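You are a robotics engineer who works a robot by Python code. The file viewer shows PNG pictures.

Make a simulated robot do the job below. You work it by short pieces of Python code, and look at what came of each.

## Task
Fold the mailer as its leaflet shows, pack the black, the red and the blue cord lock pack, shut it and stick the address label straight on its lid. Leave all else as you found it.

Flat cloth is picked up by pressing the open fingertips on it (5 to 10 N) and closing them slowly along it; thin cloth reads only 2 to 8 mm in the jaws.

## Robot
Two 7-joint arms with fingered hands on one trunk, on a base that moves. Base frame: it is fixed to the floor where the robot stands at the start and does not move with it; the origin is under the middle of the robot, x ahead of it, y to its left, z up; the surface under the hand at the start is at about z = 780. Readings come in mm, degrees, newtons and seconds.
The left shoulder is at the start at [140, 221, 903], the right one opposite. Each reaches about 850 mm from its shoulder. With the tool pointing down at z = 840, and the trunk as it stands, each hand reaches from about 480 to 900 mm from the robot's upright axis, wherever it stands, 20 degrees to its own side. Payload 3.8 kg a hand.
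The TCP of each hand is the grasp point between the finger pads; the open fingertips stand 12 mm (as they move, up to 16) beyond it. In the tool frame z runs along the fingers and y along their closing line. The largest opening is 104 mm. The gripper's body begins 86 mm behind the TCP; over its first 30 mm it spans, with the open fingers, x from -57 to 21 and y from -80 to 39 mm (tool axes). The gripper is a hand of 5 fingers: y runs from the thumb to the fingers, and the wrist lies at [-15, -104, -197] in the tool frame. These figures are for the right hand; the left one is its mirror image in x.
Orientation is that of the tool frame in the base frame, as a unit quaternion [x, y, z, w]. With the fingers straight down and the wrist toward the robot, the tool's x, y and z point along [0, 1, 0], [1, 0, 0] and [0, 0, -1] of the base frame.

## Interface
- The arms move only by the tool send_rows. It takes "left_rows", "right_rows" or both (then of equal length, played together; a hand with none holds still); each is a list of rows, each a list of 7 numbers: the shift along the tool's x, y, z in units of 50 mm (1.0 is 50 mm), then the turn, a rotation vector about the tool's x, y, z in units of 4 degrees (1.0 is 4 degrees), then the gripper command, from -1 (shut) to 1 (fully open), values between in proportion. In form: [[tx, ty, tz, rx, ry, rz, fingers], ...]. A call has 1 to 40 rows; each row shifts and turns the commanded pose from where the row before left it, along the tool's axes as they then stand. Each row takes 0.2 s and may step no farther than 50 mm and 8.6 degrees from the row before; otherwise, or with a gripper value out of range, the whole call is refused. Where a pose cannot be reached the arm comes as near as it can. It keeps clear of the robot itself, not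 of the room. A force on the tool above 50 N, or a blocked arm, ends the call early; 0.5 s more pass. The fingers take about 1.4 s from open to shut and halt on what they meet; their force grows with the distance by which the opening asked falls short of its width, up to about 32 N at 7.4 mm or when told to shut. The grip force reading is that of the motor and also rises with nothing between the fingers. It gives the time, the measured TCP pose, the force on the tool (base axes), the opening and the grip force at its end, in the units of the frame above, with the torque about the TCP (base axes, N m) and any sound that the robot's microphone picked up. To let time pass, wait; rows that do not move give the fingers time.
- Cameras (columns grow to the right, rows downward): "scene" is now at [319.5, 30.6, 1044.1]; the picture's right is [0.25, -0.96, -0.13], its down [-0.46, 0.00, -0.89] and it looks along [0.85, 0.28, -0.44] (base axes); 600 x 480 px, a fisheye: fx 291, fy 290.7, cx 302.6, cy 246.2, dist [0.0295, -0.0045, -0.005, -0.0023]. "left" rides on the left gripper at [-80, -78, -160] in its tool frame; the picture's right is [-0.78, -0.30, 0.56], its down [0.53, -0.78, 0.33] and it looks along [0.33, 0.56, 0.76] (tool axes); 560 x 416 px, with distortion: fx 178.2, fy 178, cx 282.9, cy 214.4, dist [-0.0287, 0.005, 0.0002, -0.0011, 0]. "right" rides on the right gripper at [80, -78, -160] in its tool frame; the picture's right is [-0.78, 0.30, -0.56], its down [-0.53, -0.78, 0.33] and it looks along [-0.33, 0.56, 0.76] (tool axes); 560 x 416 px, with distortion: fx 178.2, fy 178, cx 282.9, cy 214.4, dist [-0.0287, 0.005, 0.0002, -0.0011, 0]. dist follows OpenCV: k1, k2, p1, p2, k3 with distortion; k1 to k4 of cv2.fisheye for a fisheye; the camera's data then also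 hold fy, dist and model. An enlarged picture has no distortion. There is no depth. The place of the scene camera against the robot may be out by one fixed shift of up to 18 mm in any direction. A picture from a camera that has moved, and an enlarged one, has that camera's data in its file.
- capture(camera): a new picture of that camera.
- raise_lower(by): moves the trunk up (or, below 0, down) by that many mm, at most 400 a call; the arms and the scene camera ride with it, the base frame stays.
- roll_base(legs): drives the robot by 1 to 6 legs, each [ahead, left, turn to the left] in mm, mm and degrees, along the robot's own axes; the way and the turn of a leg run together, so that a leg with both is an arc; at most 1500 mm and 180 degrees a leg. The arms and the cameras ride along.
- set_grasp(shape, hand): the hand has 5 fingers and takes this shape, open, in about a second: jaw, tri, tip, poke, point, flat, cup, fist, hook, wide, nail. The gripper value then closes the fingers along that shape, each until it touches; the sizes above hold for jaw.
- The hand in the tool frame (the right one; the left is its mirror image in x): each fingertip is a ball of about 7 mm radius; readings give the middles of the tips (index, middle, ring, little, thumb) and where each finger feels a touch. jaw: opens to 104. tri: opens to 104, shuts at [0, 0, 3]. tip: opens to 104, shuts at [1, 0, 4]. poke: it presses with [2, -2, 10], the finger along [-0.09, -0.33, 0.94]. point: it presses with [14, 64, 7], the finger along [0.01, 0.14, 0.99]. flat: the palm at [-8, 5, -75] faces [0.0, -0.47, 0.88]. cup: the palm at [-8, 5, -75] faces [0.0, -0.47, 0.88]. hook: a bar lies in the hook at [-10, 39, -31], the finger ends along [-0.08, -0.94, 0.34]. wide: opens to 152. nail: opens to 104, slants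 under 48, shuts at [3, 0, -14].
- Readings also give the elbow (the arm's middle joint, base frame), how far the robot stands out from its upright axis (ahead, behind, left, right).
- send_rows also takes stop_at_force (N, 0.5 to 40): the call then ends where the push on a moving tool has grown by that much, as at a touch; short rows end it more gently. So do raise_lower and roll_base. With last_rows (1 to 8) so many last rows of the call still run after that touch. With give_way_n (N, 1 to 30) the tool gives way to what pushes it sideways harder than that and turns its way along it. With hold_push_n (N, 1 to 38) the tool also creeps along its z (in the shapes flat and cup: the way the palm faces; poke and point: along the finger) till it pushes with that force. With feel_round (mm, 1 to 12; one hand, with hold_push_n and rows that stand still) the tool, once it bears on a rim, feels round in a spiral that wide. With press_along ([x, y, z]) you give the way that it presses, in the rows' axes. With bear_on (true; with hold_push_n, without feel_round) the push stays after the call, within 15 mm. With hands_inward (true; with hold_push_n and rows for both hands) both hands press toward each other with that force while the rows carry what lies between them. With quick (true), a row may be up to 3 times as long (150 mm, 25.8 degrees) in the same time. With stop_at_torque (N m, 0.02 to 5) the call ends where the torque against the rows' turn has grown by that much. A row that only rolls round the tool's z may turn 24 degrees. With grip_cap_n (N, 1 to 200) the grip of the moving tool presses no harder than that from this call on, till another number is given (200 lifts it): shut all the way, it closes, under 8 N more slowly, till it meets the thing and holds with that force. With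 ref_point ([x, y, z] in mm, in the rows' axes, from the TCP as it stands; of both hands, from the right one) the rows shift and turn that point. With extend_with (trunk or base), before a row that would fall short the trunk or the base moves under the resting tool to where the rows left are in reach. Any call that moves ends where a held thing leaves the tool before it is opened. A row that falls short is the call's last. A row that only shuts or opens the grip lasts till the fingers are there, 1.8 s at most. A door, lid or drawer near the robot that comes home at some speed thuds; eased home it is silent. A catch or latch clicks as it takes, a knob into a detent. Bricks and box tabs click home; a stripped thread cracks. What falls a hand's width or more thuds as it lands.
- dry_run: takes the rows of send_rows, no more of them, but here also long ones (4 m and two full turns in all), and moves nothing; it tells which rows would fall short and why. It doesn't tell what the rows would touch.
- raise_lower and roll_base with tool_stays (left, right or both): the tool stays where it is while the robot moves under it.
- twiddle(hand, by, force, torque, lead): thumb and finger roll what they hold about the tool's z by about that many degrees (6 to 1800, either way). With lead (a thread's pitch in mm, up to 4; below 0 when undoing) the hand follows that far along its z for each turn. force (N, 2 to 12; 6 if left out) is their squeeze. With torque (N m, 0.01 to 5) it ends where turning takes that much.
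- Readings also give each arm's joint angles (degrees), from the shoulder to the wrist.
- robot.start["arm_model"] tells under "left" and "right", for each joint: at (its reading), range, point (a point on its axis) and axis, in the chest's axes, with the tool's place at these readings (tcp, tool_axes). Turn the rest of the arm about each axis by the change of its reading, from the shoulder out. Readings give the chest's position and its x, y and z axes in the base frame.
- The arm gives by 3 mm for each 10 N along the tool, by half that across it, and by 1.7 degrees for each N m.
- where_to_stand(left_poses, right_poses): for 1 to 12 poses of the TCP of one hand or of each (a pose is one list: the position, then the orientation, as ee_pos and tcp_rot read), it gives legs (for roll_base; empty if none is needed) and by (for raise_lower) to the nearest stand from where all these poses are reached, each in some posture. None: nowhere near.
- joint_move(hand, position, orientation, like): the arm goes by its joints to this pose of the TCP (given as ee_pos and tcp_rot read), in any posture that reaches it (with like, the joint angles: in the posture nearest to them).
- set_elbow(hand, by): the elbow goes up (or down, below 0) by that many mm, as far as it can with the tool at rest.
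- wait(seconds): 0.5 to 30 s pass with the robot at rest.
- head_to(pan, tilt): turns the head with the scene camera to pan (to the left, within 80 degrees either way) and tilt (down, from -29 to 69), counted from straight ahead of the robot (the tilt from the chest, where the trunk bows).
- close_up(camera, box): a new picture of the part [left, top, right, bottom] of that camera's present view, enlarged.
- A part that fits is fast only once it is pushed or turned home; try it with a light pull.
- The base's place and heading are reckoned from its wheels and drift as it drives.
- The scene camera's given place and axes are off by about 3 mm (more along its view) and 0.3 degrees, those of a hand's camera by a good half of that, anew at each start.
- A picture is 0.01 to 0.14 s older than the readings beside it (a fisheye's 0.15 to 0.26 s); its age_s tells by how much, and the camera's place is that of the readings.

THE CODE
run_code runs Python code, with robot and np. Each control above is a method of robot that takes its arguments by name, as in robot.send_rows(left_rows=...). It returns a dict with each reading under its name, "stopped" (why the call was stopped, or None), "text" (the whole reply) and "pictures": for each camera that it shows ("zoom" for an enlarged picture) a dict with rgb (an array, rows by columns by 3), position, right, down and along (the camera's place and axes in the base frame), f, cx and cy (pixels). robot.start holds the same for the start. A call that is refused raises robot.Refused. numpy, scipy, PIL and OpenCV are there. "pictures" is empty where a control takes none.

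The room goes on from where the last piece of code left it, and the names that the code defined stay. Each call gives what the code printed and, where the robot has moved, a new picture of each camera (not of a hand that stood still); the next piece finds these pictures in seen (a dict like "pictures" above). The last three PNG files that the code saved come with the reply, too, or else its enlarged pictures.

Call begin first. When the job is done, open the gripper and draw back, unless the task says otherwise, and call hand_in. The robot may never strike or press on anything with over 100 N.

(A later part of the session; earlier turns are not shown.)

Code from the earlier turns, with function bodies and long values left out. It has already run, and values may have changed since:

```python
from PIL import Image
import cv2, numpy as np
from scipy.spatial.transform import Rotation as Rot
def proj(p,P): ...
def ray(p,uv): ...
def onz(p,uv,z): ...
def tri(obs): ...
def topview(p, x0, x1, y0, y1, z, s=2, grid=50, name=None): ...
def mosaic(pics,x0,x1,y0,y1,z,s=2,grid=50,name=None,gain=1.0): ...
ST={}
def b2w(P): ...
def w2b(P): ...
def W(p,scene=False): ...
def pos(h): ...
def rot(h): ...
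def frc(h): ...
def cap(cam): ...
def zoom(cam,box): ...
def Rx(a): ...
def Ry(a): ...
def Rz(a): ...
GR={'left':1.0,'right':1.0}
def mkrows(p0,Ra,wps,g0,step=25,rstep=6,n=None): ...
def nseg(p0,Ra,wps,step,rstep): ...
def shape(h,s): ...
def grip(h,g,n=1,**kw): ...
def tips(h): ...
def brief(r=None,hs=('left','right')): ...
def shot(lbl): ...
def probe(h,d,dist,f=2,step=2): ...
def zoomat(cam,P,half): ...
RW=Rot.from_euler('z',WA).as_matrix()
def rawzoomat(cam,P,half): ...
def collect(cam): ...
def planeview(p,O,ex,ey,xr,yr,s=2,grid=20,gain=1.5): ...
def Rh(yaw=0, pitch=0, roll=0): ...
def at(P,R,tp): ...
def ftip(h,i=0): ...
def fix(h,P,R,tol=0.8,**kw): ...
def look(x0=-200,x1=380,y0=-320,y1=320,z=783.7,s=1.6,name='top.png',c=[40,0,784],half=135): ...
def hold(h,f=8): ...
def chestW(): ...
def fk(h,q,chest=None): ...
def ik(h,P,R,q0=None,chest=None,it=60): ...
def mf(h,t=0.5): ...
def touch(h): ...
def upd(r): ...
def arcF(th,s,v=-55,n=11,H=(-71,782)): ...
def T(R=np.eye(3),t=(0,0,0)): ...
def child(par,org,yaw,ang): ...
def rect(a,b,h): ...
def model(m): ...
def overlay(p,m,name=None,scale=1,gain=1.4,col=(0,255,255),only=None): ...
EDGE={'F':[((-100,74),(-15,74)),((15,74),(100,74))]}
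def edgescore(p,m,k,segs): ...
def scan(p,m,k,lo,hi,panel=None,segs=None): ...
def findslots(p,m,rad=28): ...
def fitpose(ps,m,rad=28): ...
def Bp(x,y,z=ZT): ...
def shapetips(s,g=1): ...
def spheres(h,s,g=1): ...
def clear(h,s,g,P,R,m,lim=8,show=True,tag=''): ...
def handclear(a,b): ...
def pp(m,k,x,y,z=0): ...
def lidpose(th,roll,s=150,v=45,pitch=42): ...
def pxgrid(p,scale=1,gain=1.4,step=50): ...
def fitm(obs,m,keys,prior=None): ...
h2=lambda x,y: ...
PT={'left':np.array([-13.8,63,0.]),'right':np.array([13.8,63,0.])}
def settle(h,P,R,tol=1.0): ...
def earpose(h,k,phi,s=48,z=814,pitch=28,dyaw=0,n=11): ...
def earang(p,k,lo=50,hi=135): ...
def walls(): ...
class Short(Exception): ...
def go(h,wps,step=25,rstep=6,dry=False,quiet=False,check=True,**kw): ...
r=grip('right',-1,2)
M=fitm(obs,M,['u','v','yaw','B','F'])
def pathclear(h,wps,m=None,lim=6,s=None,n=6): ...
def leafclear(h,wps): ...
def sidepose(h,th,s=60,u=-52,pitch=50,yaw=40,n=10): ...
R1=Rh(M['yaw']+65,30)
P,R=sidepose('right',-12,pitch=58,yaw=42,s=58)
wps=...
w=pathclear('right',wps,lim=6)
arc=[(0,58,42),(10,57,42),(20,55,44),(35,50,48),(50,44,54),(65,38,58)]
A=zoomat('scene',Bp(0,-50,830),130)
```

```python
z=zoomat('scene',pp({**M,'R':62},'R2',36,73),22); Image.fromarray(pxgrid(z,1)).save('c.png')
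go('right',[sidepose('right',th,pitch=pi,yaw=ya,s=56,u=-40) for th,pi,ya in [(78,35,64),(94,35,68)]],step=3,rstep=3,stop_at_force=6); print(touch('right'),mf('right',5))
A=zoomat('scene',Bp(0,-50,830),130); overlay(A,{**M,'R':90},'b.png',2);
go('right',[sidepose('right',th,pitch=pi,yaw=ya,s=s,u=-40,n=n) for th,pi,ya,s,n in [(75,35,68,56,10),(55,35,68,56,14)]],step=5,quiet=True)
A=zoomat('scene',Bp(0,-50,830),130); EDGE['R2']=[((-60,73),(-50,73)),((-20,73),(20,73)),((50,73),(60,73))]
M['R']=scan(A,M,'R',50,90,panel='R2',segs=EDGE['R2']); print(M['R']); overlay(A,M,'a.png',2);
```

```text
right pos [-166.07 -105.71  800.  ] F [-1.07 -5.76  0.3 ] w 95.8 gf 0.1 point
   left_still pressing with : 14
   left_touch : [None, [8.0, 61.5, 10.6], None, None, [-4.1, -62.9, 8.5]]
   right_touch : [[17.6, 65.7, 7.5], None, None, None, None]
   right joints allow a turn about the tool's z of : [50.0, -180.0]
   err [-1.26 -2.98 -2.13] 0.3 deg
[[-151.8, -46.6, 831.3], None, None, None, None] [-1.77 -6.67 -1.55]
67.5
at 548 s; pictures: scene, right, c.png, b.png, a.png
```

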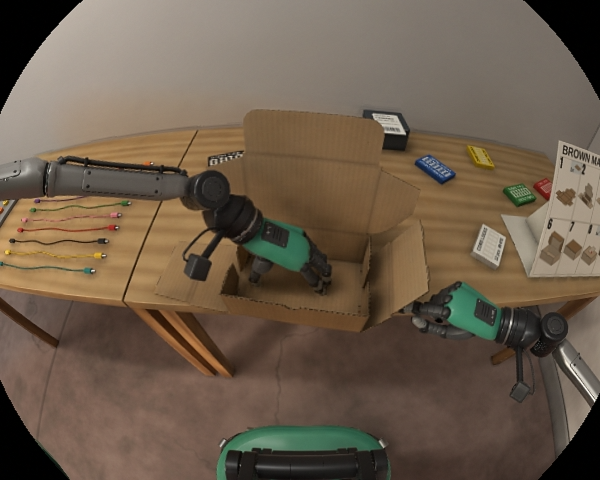

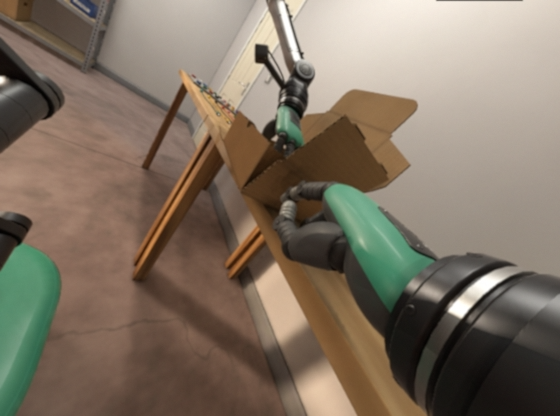

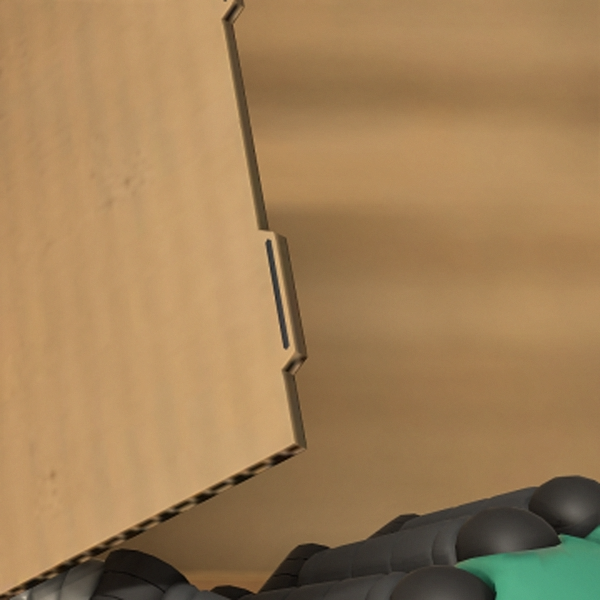

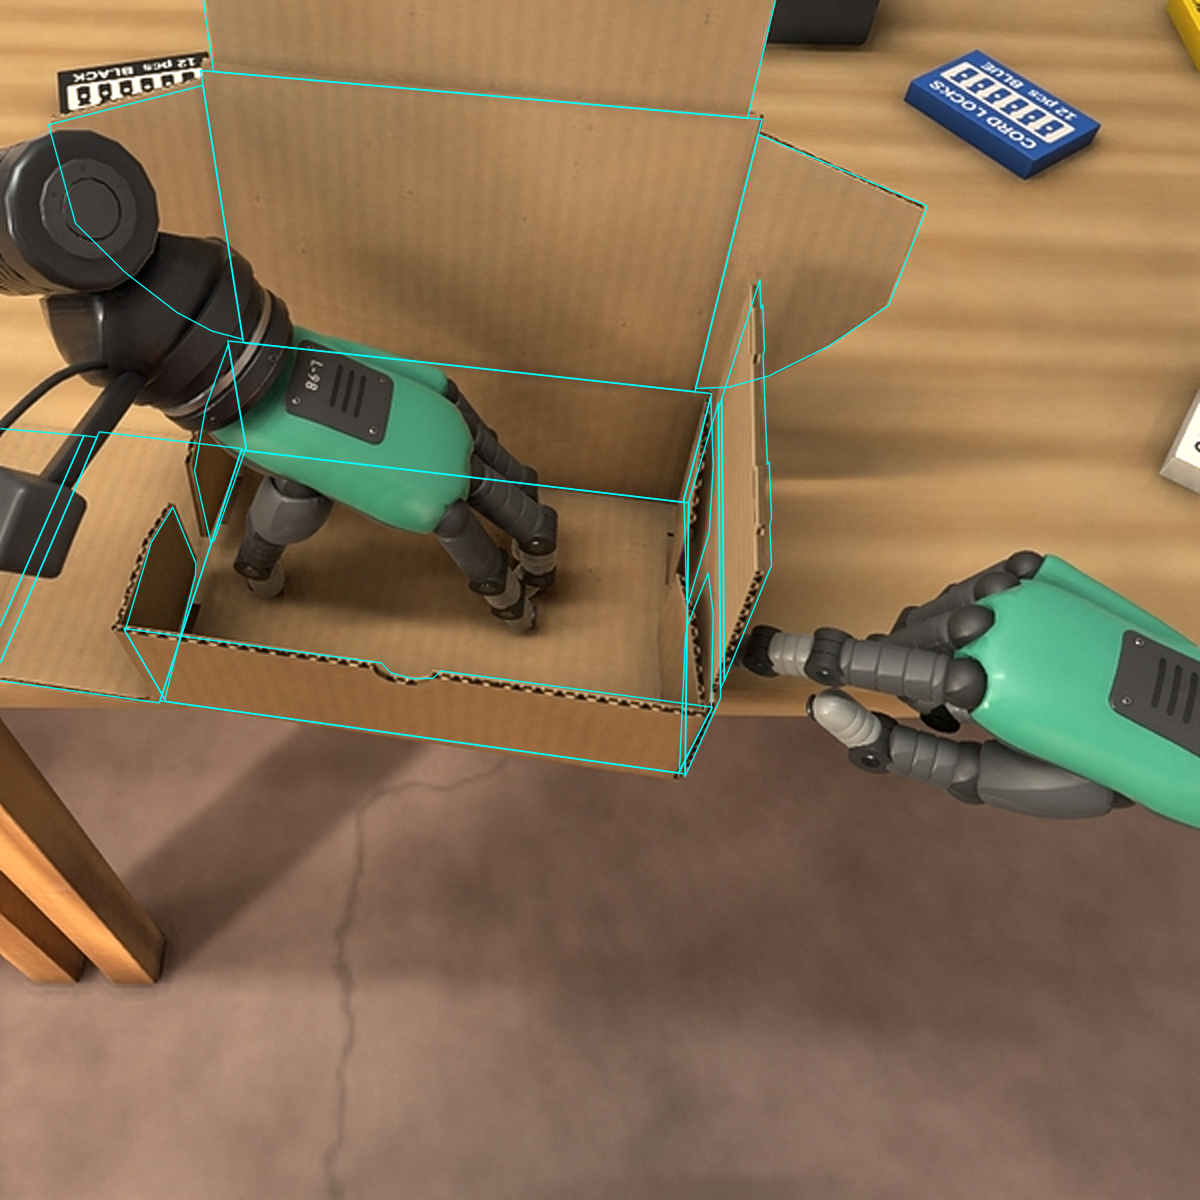

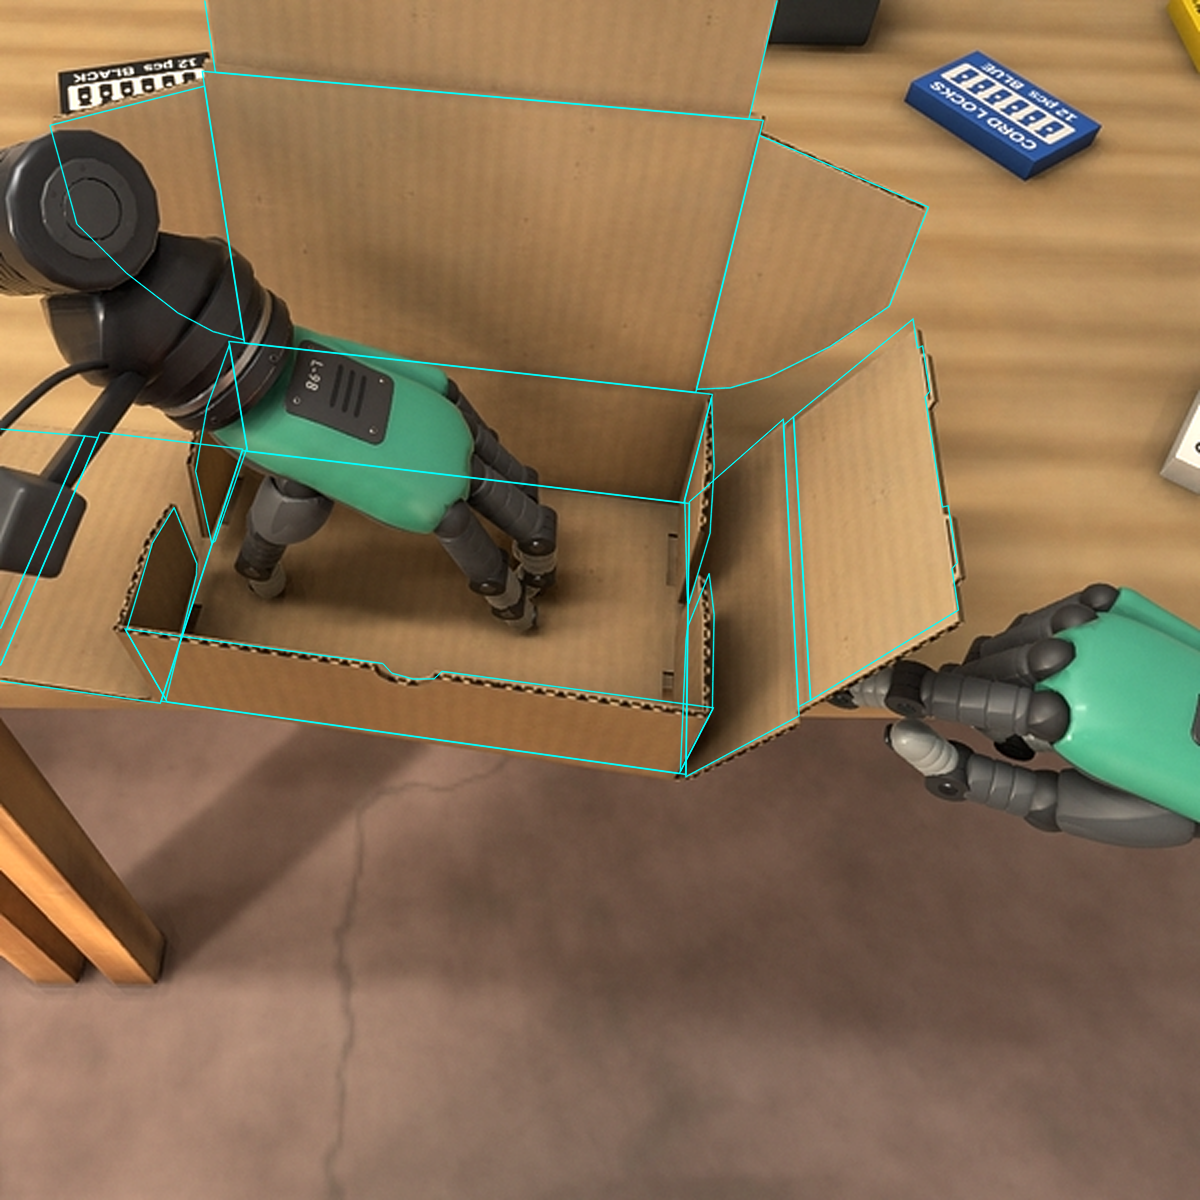

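```python
M.update(v=62,u=-93.5,FL=87,BL=89)
wps=[(pos('right')+Rz(-8.5)@[-45,-35,0],None),([-170,-230,930],Rh(60,15))]
pathclear('right',wps,lim=3); go('right',wps,step=20,quiet=True)
RL=Rh(M['yaw'],0); P=pp(M,'F',-14,50,-1.5)
wps=[(Bp(-12,20,900),None),(Bp(-45,20,915),Rh(M['yaw']-50,0),0.3),(P+[0,0,80],RL,-0.2)]
pathclear('left',wps+[(P,RL)],lim=5)
go('left',wps,step=20,quiet=True); settle('left',P+[0,0,80],RL)
go('left',[(P,RL)],step=12,stop_at_force=4)
grip('left',-0.75); r=grip('left',-1,grip_cap_n=24); r=grip('left',-1,2); brief(r,('left',))
```

```text
clear right {} hands (117, 'idxT', 'idxT')
clear left {} hands (174, 'cam', 'idxT')
Traceback (most recent call last):
  File "code67", line 9, in <module>
    go('left',[(P,RL)],step=12,stop_at_force=4)
    ~~^^^^^^^^^^^^^^^^^^^^^^^^^^^^^^^^^^^^^^^^^
  File "code57", line 9, in go
    if not ok: raise Short(r['text'].split('\n')[0])
               ^^^^^^^^^^^^^^^^^^^^^^^^^^^^^^^^^^^^^
Short: left hand would fall short: row 1, 2, 3, 4 (row 1: joint 1, 2 at its end (1 is at the shoulder); short by 10.0 mm and 0.0 degrees; another posture of the arm reaches the last pose; with extend_with the robot looks for a place from which the rows are in reach)
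at 559 s; pictures: scene, right, left
```

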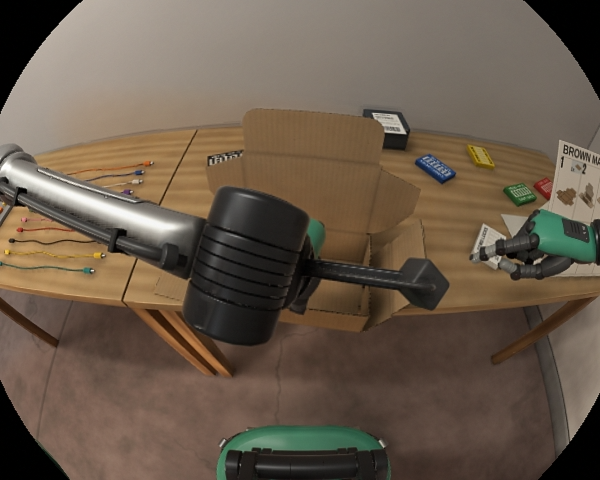

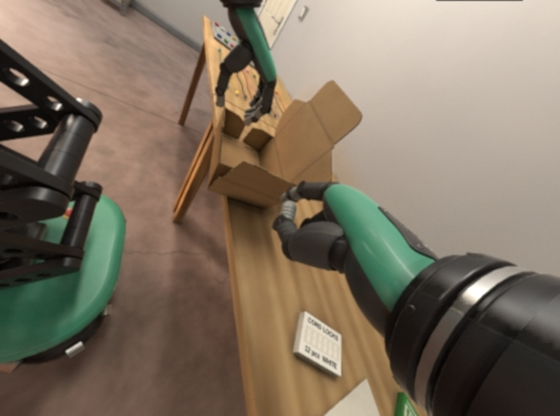

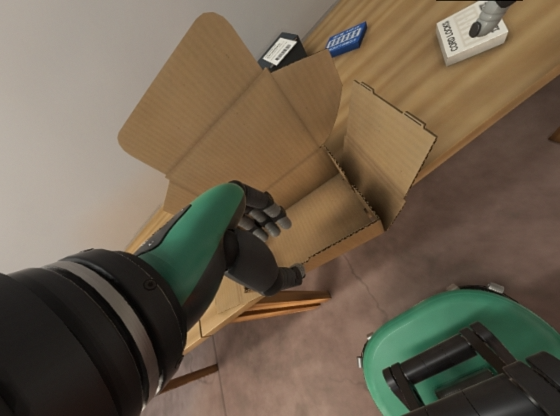

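```python
print(ST['left_joint angles'],b2w(ST['left_elbow']))
r=upd(robot.set_elbow(hand='left',by=-120)); brief(r,('left',)); print(ST['left_joint angles'],b2w(ST['left_elbow']))
go('left',[(P,RL)],dry=True)
```

```text
[-66.5, 146.5, 78.9, 139.3, 57.4, -84.6, 100.9] [-217.59  411.07 1168.8 ]
left pos [-168.1    60.21  913.2 ] F [-0.47  0.79 -0.2 ] w 41.7 gf 0.1 jaw
   left hand out of reach, approached as far as the arm can : row 1
[-66.5, 146.5, 78.9, 139.3, 57.4, -84.6, 100.9] [-217.59  411.07 1168.8 ]
left hand would fall short: row 1, 2, 3, 4 (row 1: joint 1, 2 at its end (1 is at the shoulder); short by 10.0 mm and 0.0 degrees; another posture of the arm reaches the last pose; with extend_with the robot looks for a place from which the rows are in reach)
at 560 s; pictures: scene
```

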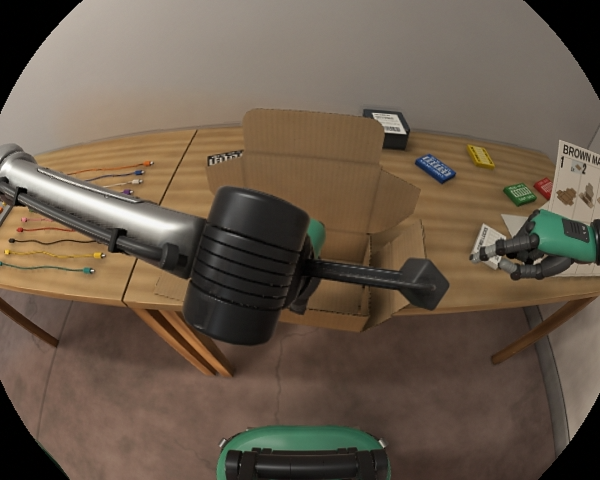

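```python
for tgt,R in [([-130,380,1000],Rh(-50,10)),([-100,300,980],Rh(-40,0)),([-150,200,960],Rh(-30,0))]:
    print(tgt,go('left',[(pos('left')+[0,10,20],None),(tgt,R)],dry=True))
    q1,e1,e2,pts=ik('left',np.array(tgt,float),R); print(q1.round(),e1,pts[3])
    q2,e1,e2,pts=ik('left',np.array(tgt,float),R,[60,50,-50,110,80,-80,10]); print(q2.round(),e1,pts[3])
    for t in np.linspace(0,1,7):
        p,_,pts,_=fk('left',q1+(q2-q1)*t); print('   ',p.round(),pts[3].round(),pts[5].round())
```

```text
left hand would fall short: row 3, 4, 5, 6, 7, 8, 9, 10, 11, 12, 13, 14 (row 3: joint 4 at its end (1 is at the shoulder); short by 24.0 mm and 3.0 degrees; another posture of the arm reaches the last pose; with extend_with the robot looks for a place from which the rows are in reach)
[-130, 380, 1000] False
[-55.  74.  80. 123. 117. -66. -34.] 0.0017746839170721433 [-516.16  563.62 1087.25]
[ 59. 114. -47. 123. 139. -50. -49.] 0.00926158968388848 [-530.6   551.29 1193.31]
    [-130.  380. 1000.] [-516.  564. 1087.] [-207.  495. 1176.]
    [-119.  320. 1000.] [-477.  567. 1088.] [-177.  456. 1168.]
    [-118.  281.  999.] [-448.  567. 1107.] [-159.  422. 1168.]
    [-119.  271.  996.] [-439.  565. 1138.] [-153.  407. 1171.]
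    [-120.  290.  994.] [-452.  562. 1169.] [-157.  415. 1176.]
    [-122.  330.  996.] [-484.  558. 1191.] [-174.  447. 1179.]
    [-130.  380. 1000.] [-531.  551. 1193.] [-207.  495. 1176.]
left hand would fall short: row 4, 5 (row 4: joint 4 at its end (1 is at the shoulder); short by 24.0 mm and 3.0 degrees; another posture of the arm reaches the last pose; with extend_with the robot looks for a place from which the rows are in reach)
[-100, 300, 980] False
[-58.  91.  80. 128.  97. -62.   0.] 0.0014327370031411834 [-435.78  565.88 1122.92]
[ 54.  87. -31. 128.  96. -64.   1.] 0.0006146692343882492 [-433.31  565.68 1111.47]
    [-100.  300.  980.] [-436.  566. 1123.] [-170.  379. 1177.]
    [-100.  306.  980.] [-439.  566. 1123.] [-172.  382. 1178.]
    [-101.  310.  980.] [-442.  567. 1121.] [-173.  385. 1178.]
    [-101.  311.  980.] [-443.  567. 1118.] [-173.  387. 1177.]
    [-101.  309.  980.] [-441.  567. 1114.] [-173.  386. 1177.]
    [-100.  305.  980.] [-438.  566. 1112.] [-172.  383. 1177.]
    [-100.  300.  980.] [-433.  566. 1111.] [-170.  379. 1177.]
left hand would fall short: row 3, 4, 5, 6, 7 (row 3: joint 4 at its end (1 is at the shoulder); short by 13.0 mm and 2.0 degrees; the last pose is in reach with the trunk moved by 50.0 mm; with extend_with the robot looks for a place from which the rows are in reach)
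[-150, 200, 960] False
[-56. 103.  77. 144.  79. -63.  41.] 4.416300769871743 [-383.28  552.82 1145.3 ]
[ 57.  69. -35. 144.  71. -81.  36.] 4.444524118346046 [-365.8   540.14 1047.73]
    [-146.  200.  961.] [-383.  553. 1145.] [-224.  265. 1160.]
    [-138.  249.  961.] [-415.  561. 1144.] [-225.  294. 1162.]
    [-137.  278.  960.] [-439.  566. 1126.] [-227.  316. 1161.]
    [-138.  285.  958.] [-446.  567. 1098.] [-229.  326. 1158.]
    [-139.  268.  956.] [-434.  562. 1070.] [-227.  321. 1155.]
    [-141.  237.  957.] [-406.  553. 1050.] [-224.  300. 1155.]
    [-146.  200.  961.] [-366.  540. 1048.] [-224.  265. 1160.]
at 560 s; pictures: scene
```

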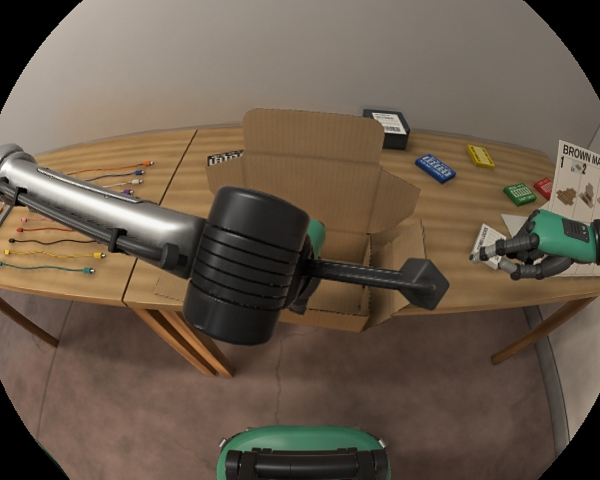

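```python
tgt,R=np.array([-90,290,980.]),Rh(-40,0)
q1=np.array(ST['left_joint angles']); q2,e1,e2,pts=ik('left',tgt,R,[75,60,-45,125,80,-80,10]); print(q2.round(),e1)
mn=[]
for t in np.linspace(0,1,11):
    p,Rr,pts,_=fk('left',q1+(q2-q1)*t); o=clear('left','jaw',-0.2,p,Rr,M,show=False); k=min(o,key=lambda k:o[k][0]); mn.append(o[k][0]); print('   ',p.round(),pts[3].round(),k,round(o[k][0]))
def jmove(h,P,R,like=None):
    kw={} if like is None else {'like':[float(x) for x in like]}
    r=upd(robot.joint_move(hand=h,position=[float(x) for x in w2b(P)],orientation=[float(x) for x in Rot.from_matrix(RW@R).as_quat()],**kw)); brief(r,(h,)); print(ST[h+'_joint angles']); return r
if min(mn)>25: jmove('left',tgt,R,q2)
```

```text
[ 62.  83. -39. 127.  93. -66.   3.] 0.01247387079731543
    [-169.   59.  913.] [-218.  411. 1169.] F 51
    [-127.  139.  919.] [-249.  440. 1211.] F 50
    [-100.  216.  937.] [-290.  468. 1240.] DL 64
    [-90. 285. 958.] [-335.  494. 1254.] DL 76
    [-93. 340. 974.] [-378.  516. 1252.] DL 121
    [-101.  376.  981.] [-415.  535. 1237.] DL 158
    [-109.  393.  980.] [-442.  550. 1211.] DL 176
    [-111.  390.  976.] [-456.  560. 1180.] DL 172
    [-107.  369.  972.] [-455.  566. 1147.] DL 150
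    [-99. 334. 973.] [-441.  567. 1119.] DL 119
    [-90. 290. 980.] [-415.  562. 1100.] DL 93
left pos [-89.5  290.16 979.9 ] F [ 0.19 -0.06  0.5 ] w 41.7 gf 0.0 jaw
[58.9, 82.5, -35.5, 126.9, 92.4, -67.1, 3.0]
at 564 s; pictures: scene, left
```

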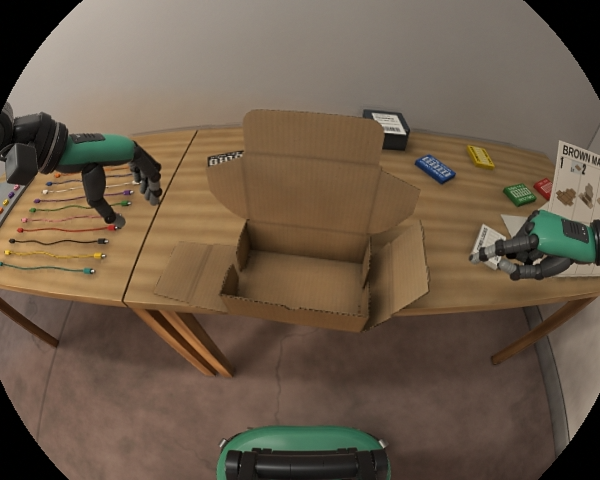

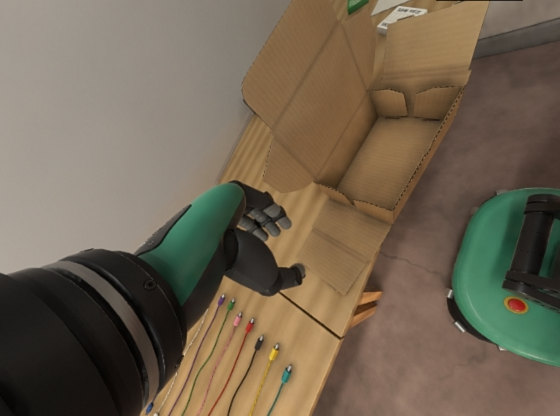

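```python
upd(robot.roll_base(legs=[[-50,10,0]])); upd(robot.head_to(pan=0,tilt=40))
shape('right','jaw'); grip('right',-0.2)
A=zoomat('scene',Bp(0,0,830),120); fitpose([A,zoomat('left',Bp(0,0),80)],M,rad=15); overlay(A,M,'a.png',2)
RR=Rh(M['yaw'],0); P=pp(M,'F',10,50,-1.5)
wps=[([-185,-100,960],Rh(40,5)),([-180,20,930],Rh(15,0)),(P+[0,0,80],RR)]
pathclear('right',wps+[(P,RR)],lim=5); print(go('right',wps+[(P,RR)],dry=True))
```

```text
slots found: [(1, array([-73.64, -49.67]))]
clear right {} hands (86, 'cam', 'cam')
every row is in reach
True
at 570 s; pictures: scene, right, left, a.png
```

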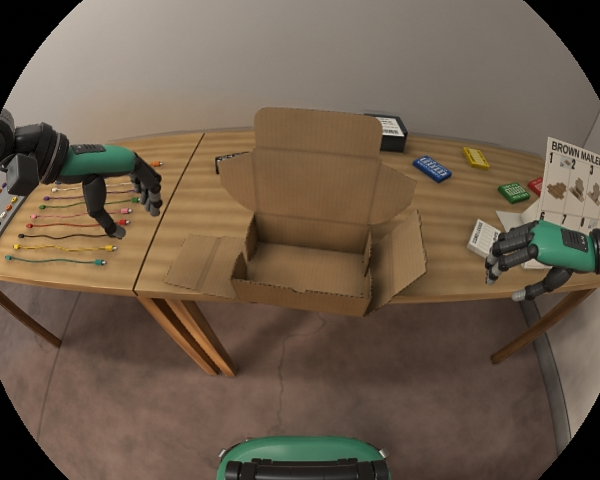

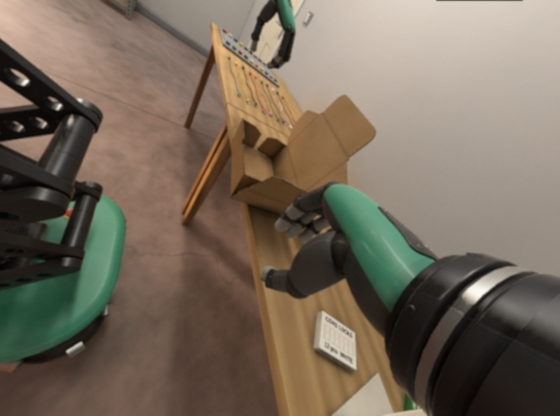

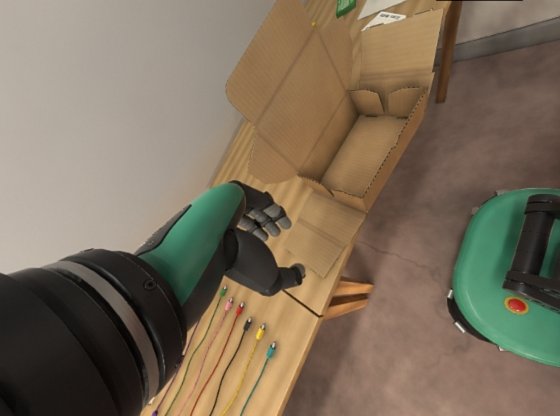

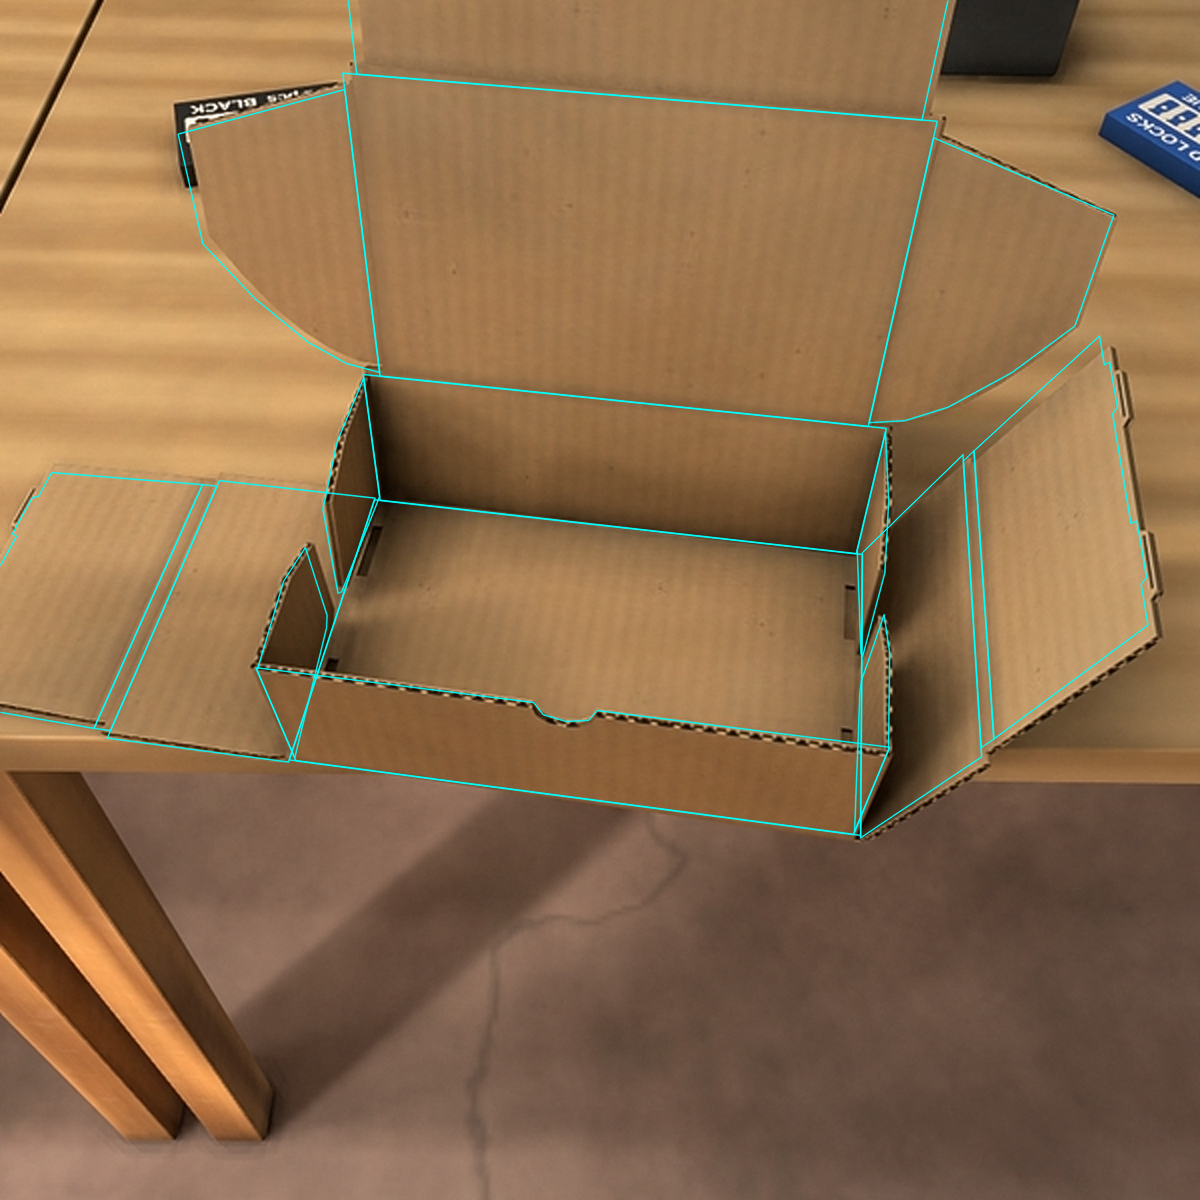

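```python
from scipy.optimize import minimize
_model=model
def model(m): return _model({**m,'z':m.get('z',0)-2.0})   # outlines on the board's mid plane
def clear(h,s,g,P,R,m,lim=8,show=True,tag=''):
    N,C,r=spheres(h,s,g); C=P+C@R.T; out={}
    d=np.where(C[:,0]>-138,C[:,2]-780,np.hypot(C[:,0]+138,np.maximum(C[:,2]-780,0)))-r; out['table']=(d.min(),N[d.argmin()])
    F,PP=model(m)
    for k in F:
        Fi=np.linalg.inv(F[k]); c=C@Fi[:3,:3].T+Fi[:3,3]; poly=(PP[k]@Fi[:3,:3].T+Fi[:3,3])[:,:2].astype(np.float32)
        dp=np.array([max(0,-cv2.pointPolygonTest(poly,(float(x),float(y)),True)) for x,y in c[:,:2]])
        d=np.hypot(dp,np.maximum(np.abs(c[:,2])-1.6,0))-r; i=d.argmin(); out[k]=(d[i],N[i]+('+' if c[i,2]>0 else '-'))
    if show: print(tag,' '.join('%s:%s %.0f'%(k,v[1],v[0]) for k,v in out.items() if v[0]<lim))
    return out
def samples(p,m,skip=()):
    F,PP=model(m); S=[]; loc={k:(PP[k]-F[k][:3,3])@F[k][:3,:3] for k in F}
    for k in F:
        if k in skip or k=='base' or k[1:]=='1': continue
        pts=loc[k]
        for a,b in zip(pts,np.roll(pts,-1,0)):
            if abs(a[1])<1e-6 and abs(b[1])<1e-6: continue
            if k in('B','lid'): continue
            if k=='F' and abs(a[0]-b[0])<1: continue
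            L=np.linalg.norm(b-a); n=max(1,int(L/4))
            for t in (np.arange(n)+0.5)/n: S.append((k,a+(b-a)*t,(b-a)/L))
    X=np.array([F[k][:3,:3]@x+F[k][:3,3] for k,x,_ in S]); vis=np.ones(len(S),bool); o=p['position']
    for k in F:
        n=F[k][:3,2]; den=(X-o)@n; t=((F[k][:3,3]-o)@n)/np.where(abs(den)<1e-9,1e-9,den); H=(o+(X-o)*t[:,None]-F[k][:3,3])@F[k][:3,:3]
        poly=loc[k][:,:2].astype(np.float32); Ld=np.linalg.norm(X-o,axis=1)
        for i in np.where((t>0)&((1-t)*Ld>6))[0]:
            if cv2.pointPolygonTest(poly,(float(H[i,0]),float(H[i,1])),True)>-1: vis[i]=False
    for h in('left','right'):
        _,C,r=spheres(h,ST[h+'_shape'] if ST[h+'_shape']!='wide' else 'jaw',GR[h]); C=pos(h)+C@rot(h).T; el=b2w(ST[h+'_elbow']); wr=pos(h)+rot(h)@[15 if h=='left' else -15,-104,-197]
        C=np.vstack([C,np.linspace(el,wr,14)]); r=np.r_[r,np.full(14,35)]; ok=np.linalg.norm(C-o,axis=1)>r+25; C,r=C[ok],r[ok]
        D=X-o; Ld=np.linalg.norm(D,axis=1); D/=Ld[:,None]; tt=D@(C-o).T; d2=((C-o)**2).sum(1)[None]-tt**2
        vis&=~((d2<(r+3)**2)&(tt>0)&(tt<Ld[:,None])).any(1)
    uv=proj(p,X); Hh,Ww=p['rgb'].shape[:2]; vis&=(uv[:,0]>8)&(uv[:,1]>8)&(uv[:,0]<Ww-8)&(uv[:,1]<Hh-8)
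    return [s for s,v in zip(S,vis) if v]
def autofit(ps,m,keys,sig=(5,2.5,1.2),skip=()):
    m=dict(m); keys=list(keys)
    for sg in sig:
        data=[]
        for p in ps:
            S=samples(p,m,skip); ppm=p['f']/np.linalg.norm(p['position']-[m['u'],m['v'],830])
            g=np.log(p['rgb'].astype(np.float32).mean(-1)+10); g=cv2.GaussianBlur(g,(0,0),0.8); e=np.hypot(cv2.Sobel(g,5,1,0),cv2.Sobel(g,5,0,1)); e=np.minimum(e,0.6)
            e=cv2.GaussianBlur(e,(0,0),sg*ppm)-cv2.GaussianBlur(e,(0,0),3*sg*ppm); G={}
            for k,x,_ in S: G.setdefault(k,[]).append(x)
            data.append((p,e,{k:np.array(v) for k,v in G.items()}))
        sc=np.array([{'yaw':0.4,'B':0.5,'lid':0.6}.get(k,1.0) for k in keys]); x0=np.array([m.get(k,0) for k in keys],float)
        def f(x):
            F,_=model({**m,**dict(zip(keys,x0+x*sc))}); s=0;n=0
            for p,e,G in data:
                X=np.vstack([v@F[k][:3,:3].T+F[k][:3,3] for k,v in G.items()]); uv=proj(p,X)
                from scipy.ndimage import map_coordinates
                s+=map_coordinates(e,uv.T[::-1],order=1,mode='nearest').sum(); n+=len(X)
            return -s/n+2e-5*(x@x)/sg
        x=np.zeros(len(keys)); fx=f(x); st=sg
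        while st>0.25:
            imp=False
            for i in range(len(keys)):
                for d in (st,-st):
                    while True:
                        y=x.copy(); y[i]+=d; fy=f(y)
                        if fy<fx and abs(y[i])<6*sg: x,fx,imp=y,fy,True
                        else: break
            if not imp: st/=2
        m.update({k:round(float(v),1) for k,v in zip(keys,x0+x*sc)})
    print({k:m[k] for k in keys},'score %.3f'%-fx); return m
M=autofit([A],M,['u','v','yaw','B','F','R','FL','BL','FR','BR'])
P=pp(M,'F',10,50,0); RR=Rh(M['yaw'],0); wps[-1]=(P+[0,0,80],RR)
go('right',wps,step=20,quiet=True); settle('right',P+[0,0,80],RR)
go('right',[(P,RR)],step=12,stop_at_force=4)
grip('right',-0.75); r=grip('right',-1,grip_cap_n=24); r=grip('right',-1,2); brief(r,('right',))
go('right',[([-163,64,pos('right')[2]],Rh(7,0))],step=2,rstep=1.5)
M.update(u=-90,v=60,yaw=4)
A=zoomat('scene',Bp(0,0,850),150); L=zoomat('left',Bp(0,0,850),120); M=autofit([A,L],M,['u','v','yaw'],sig=(10,5,2.5,1.2)); overlay(L,M,'b.png',2); overlay(A,M,'a.png',2);
```

```text
{'u': -92.5, 'v': 62.6, 'yaw': -9.0, 'B': 82.3, 'F': 85.9, 'R': 65.0, 'FL': 90.1, 'BL': 90.0, 'FR': 89.9, 'BR': 88.7} score 0.101
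right pos [-161.83   83.52  829.5 ] F [-0.57 -0.13 -0.5 ] w 40.0 gf 0.0 jaw
   right joints allow a turn about the tool's z of : [70.0, -260.0]
   err [ 0.3  -0.23 -2.07] 0.6 deg
right pos [-161.79   83.62  829.6 ] F [0.28 0.22 0.2 ] w 0.0 gf 24.1 jaw
   left_mean force : [-0.15, 0.48, -0.06]
   right_mean force : [-0.21, 0.29, 0.39]
   right_touch : [[4.4, 0.6, 4.2], [-9.1, -0.7, 2.6], [-27.4, -3.3, 0.3], None, [0.6, -2.5, 1.9]]
   right joints allow a turn about the tool's z of : [70.0, -260.0]
right pos [-163.61   62.3   829.6 ] F [-0.06 -0.19  0.5 ] w 0.0 gf 23.6 jaw
   right_touch : [[6.4, 1.5, 4.0], [-10.8, -1.1, 2.9], [-25.6, -3.4, -0.4], None, [-0.3, -2.3, 1.5]]
   right joints allow a turn about the tool's z of : [90.0, -240.0]
   err [-0.61 -1.7   0.  ] 0.7 deg
{'u': -96.6, 'v': 48.5, 'yaw': -4.2} score 0.062
at 585 s; pictures: scene, right, b.png, a.png
```

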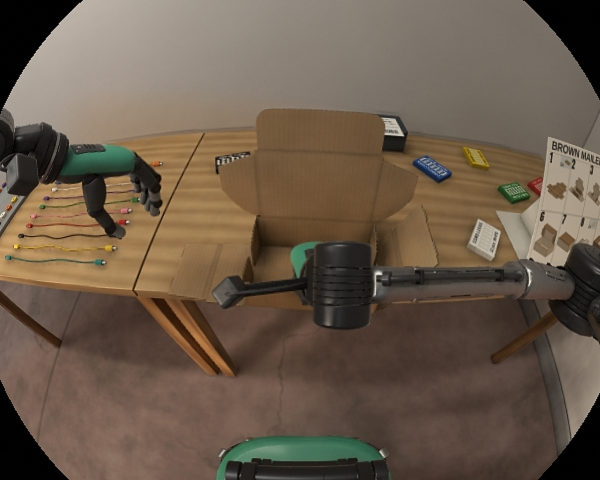

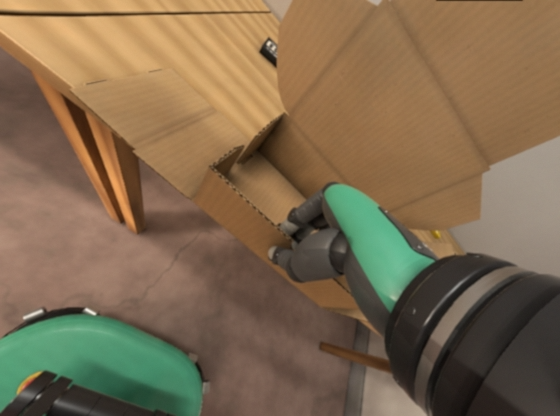

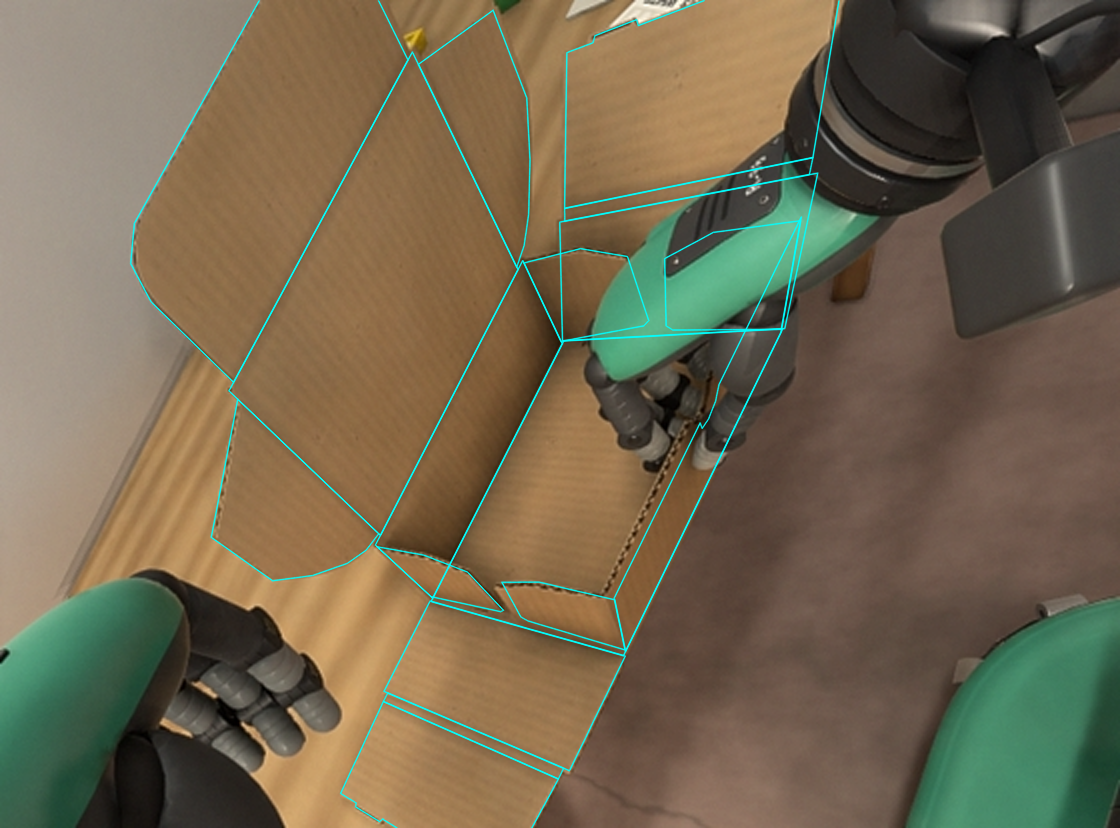

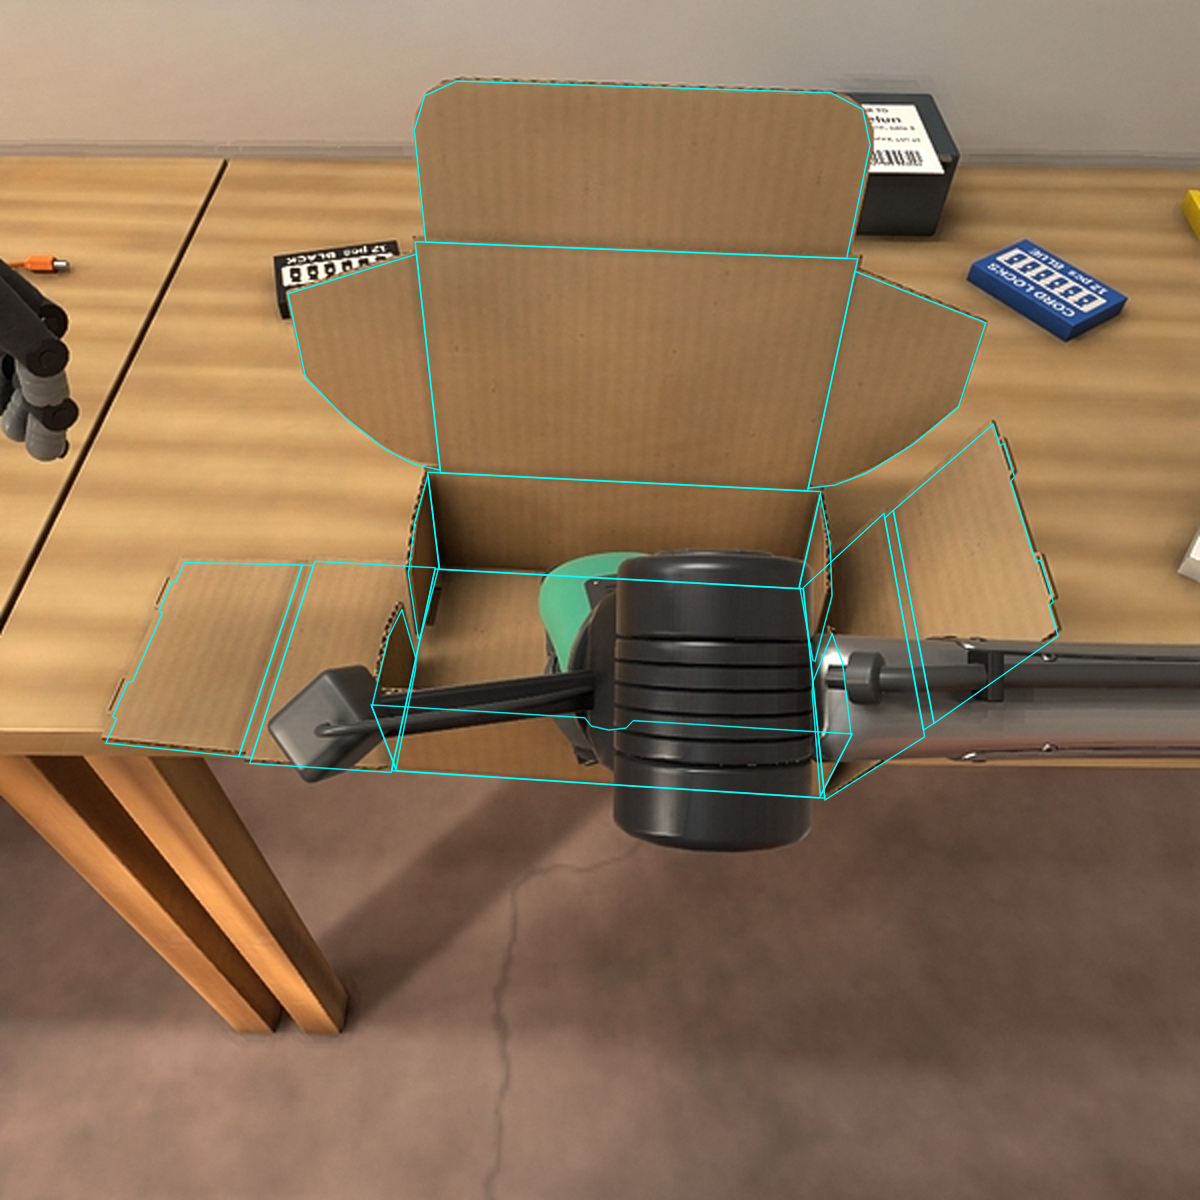

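```python
go('right',[([-164,66,pos('right')[2]],Rh(19,0))],step=2,rstep=1.5)
M.update(u=-92,v=60,yaw=6)
def refit(keys=('u','v','yaw'),cams=('scene','left'),sig=(6,3,1.2),show=True,skip=()):
    global M,A
    ps=[zoomat(c,Bp(0,0,850),150 if c=='scene' else 130) for c in cams]; A=ps[0]
    M=autofit(ps,M,keys,sig=sig,skip=skip)
    if show:
        for p,n in zip(ps,'abc'): overlay(p,M,n+'.png',2)
    return ps
refit(sig=(10,5,2.5,1.2),show=False)
grip('right',-0.8); grip('right',-0.2); grip('right',-0.2,grip_cap_n=200)
refit(['u','v','yaw','B','F','R'],show=False)
RR=Rh(M['yaw']+85,1)
wps=[(pos('right')+[0,0,85],None),(Bp(-45,0,920),Rh(M['yaw']+50,0),0.3),(Bp(-14,-15,915),RR,0.9),(Bp(-10,-15,806),RR)]
pathclear('right',wps,lim=8); print(go('right',wps,dry=True))
```

```text
right pos [-163.18   68.06  829.4 ] F [-0.16 -0.16  0.2 ] w 0.0 gf 23.8 jaw
   right_touch : [[7.0, 1.9, 3.4], [-9.7, -0.4, 4.7], [-27.4, -4.0, -0.2], None, [0.2, -1.3, 2.2]]
   right joints allow a turn about the tool's z of : [100.0, -230.0]
   err [ 0.82  2.06 -0.2 ] 0.4 deg
{'u': -92.7, 'v': 68.4, 'yaw': 8.2} score 0.065
{'u': -93.8, 'v': 76.2, 'yaw': 14.3, 'B': 83.4, 'F': 86.8, 'R': 64.2} score 0.085
clear right {} hands (138, 'cam', 'cam')
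every row is in reach
True
at 590 s; pictures: scene, right, 632_zoom.png, 637_zoom.png, 639_zoom.png
```

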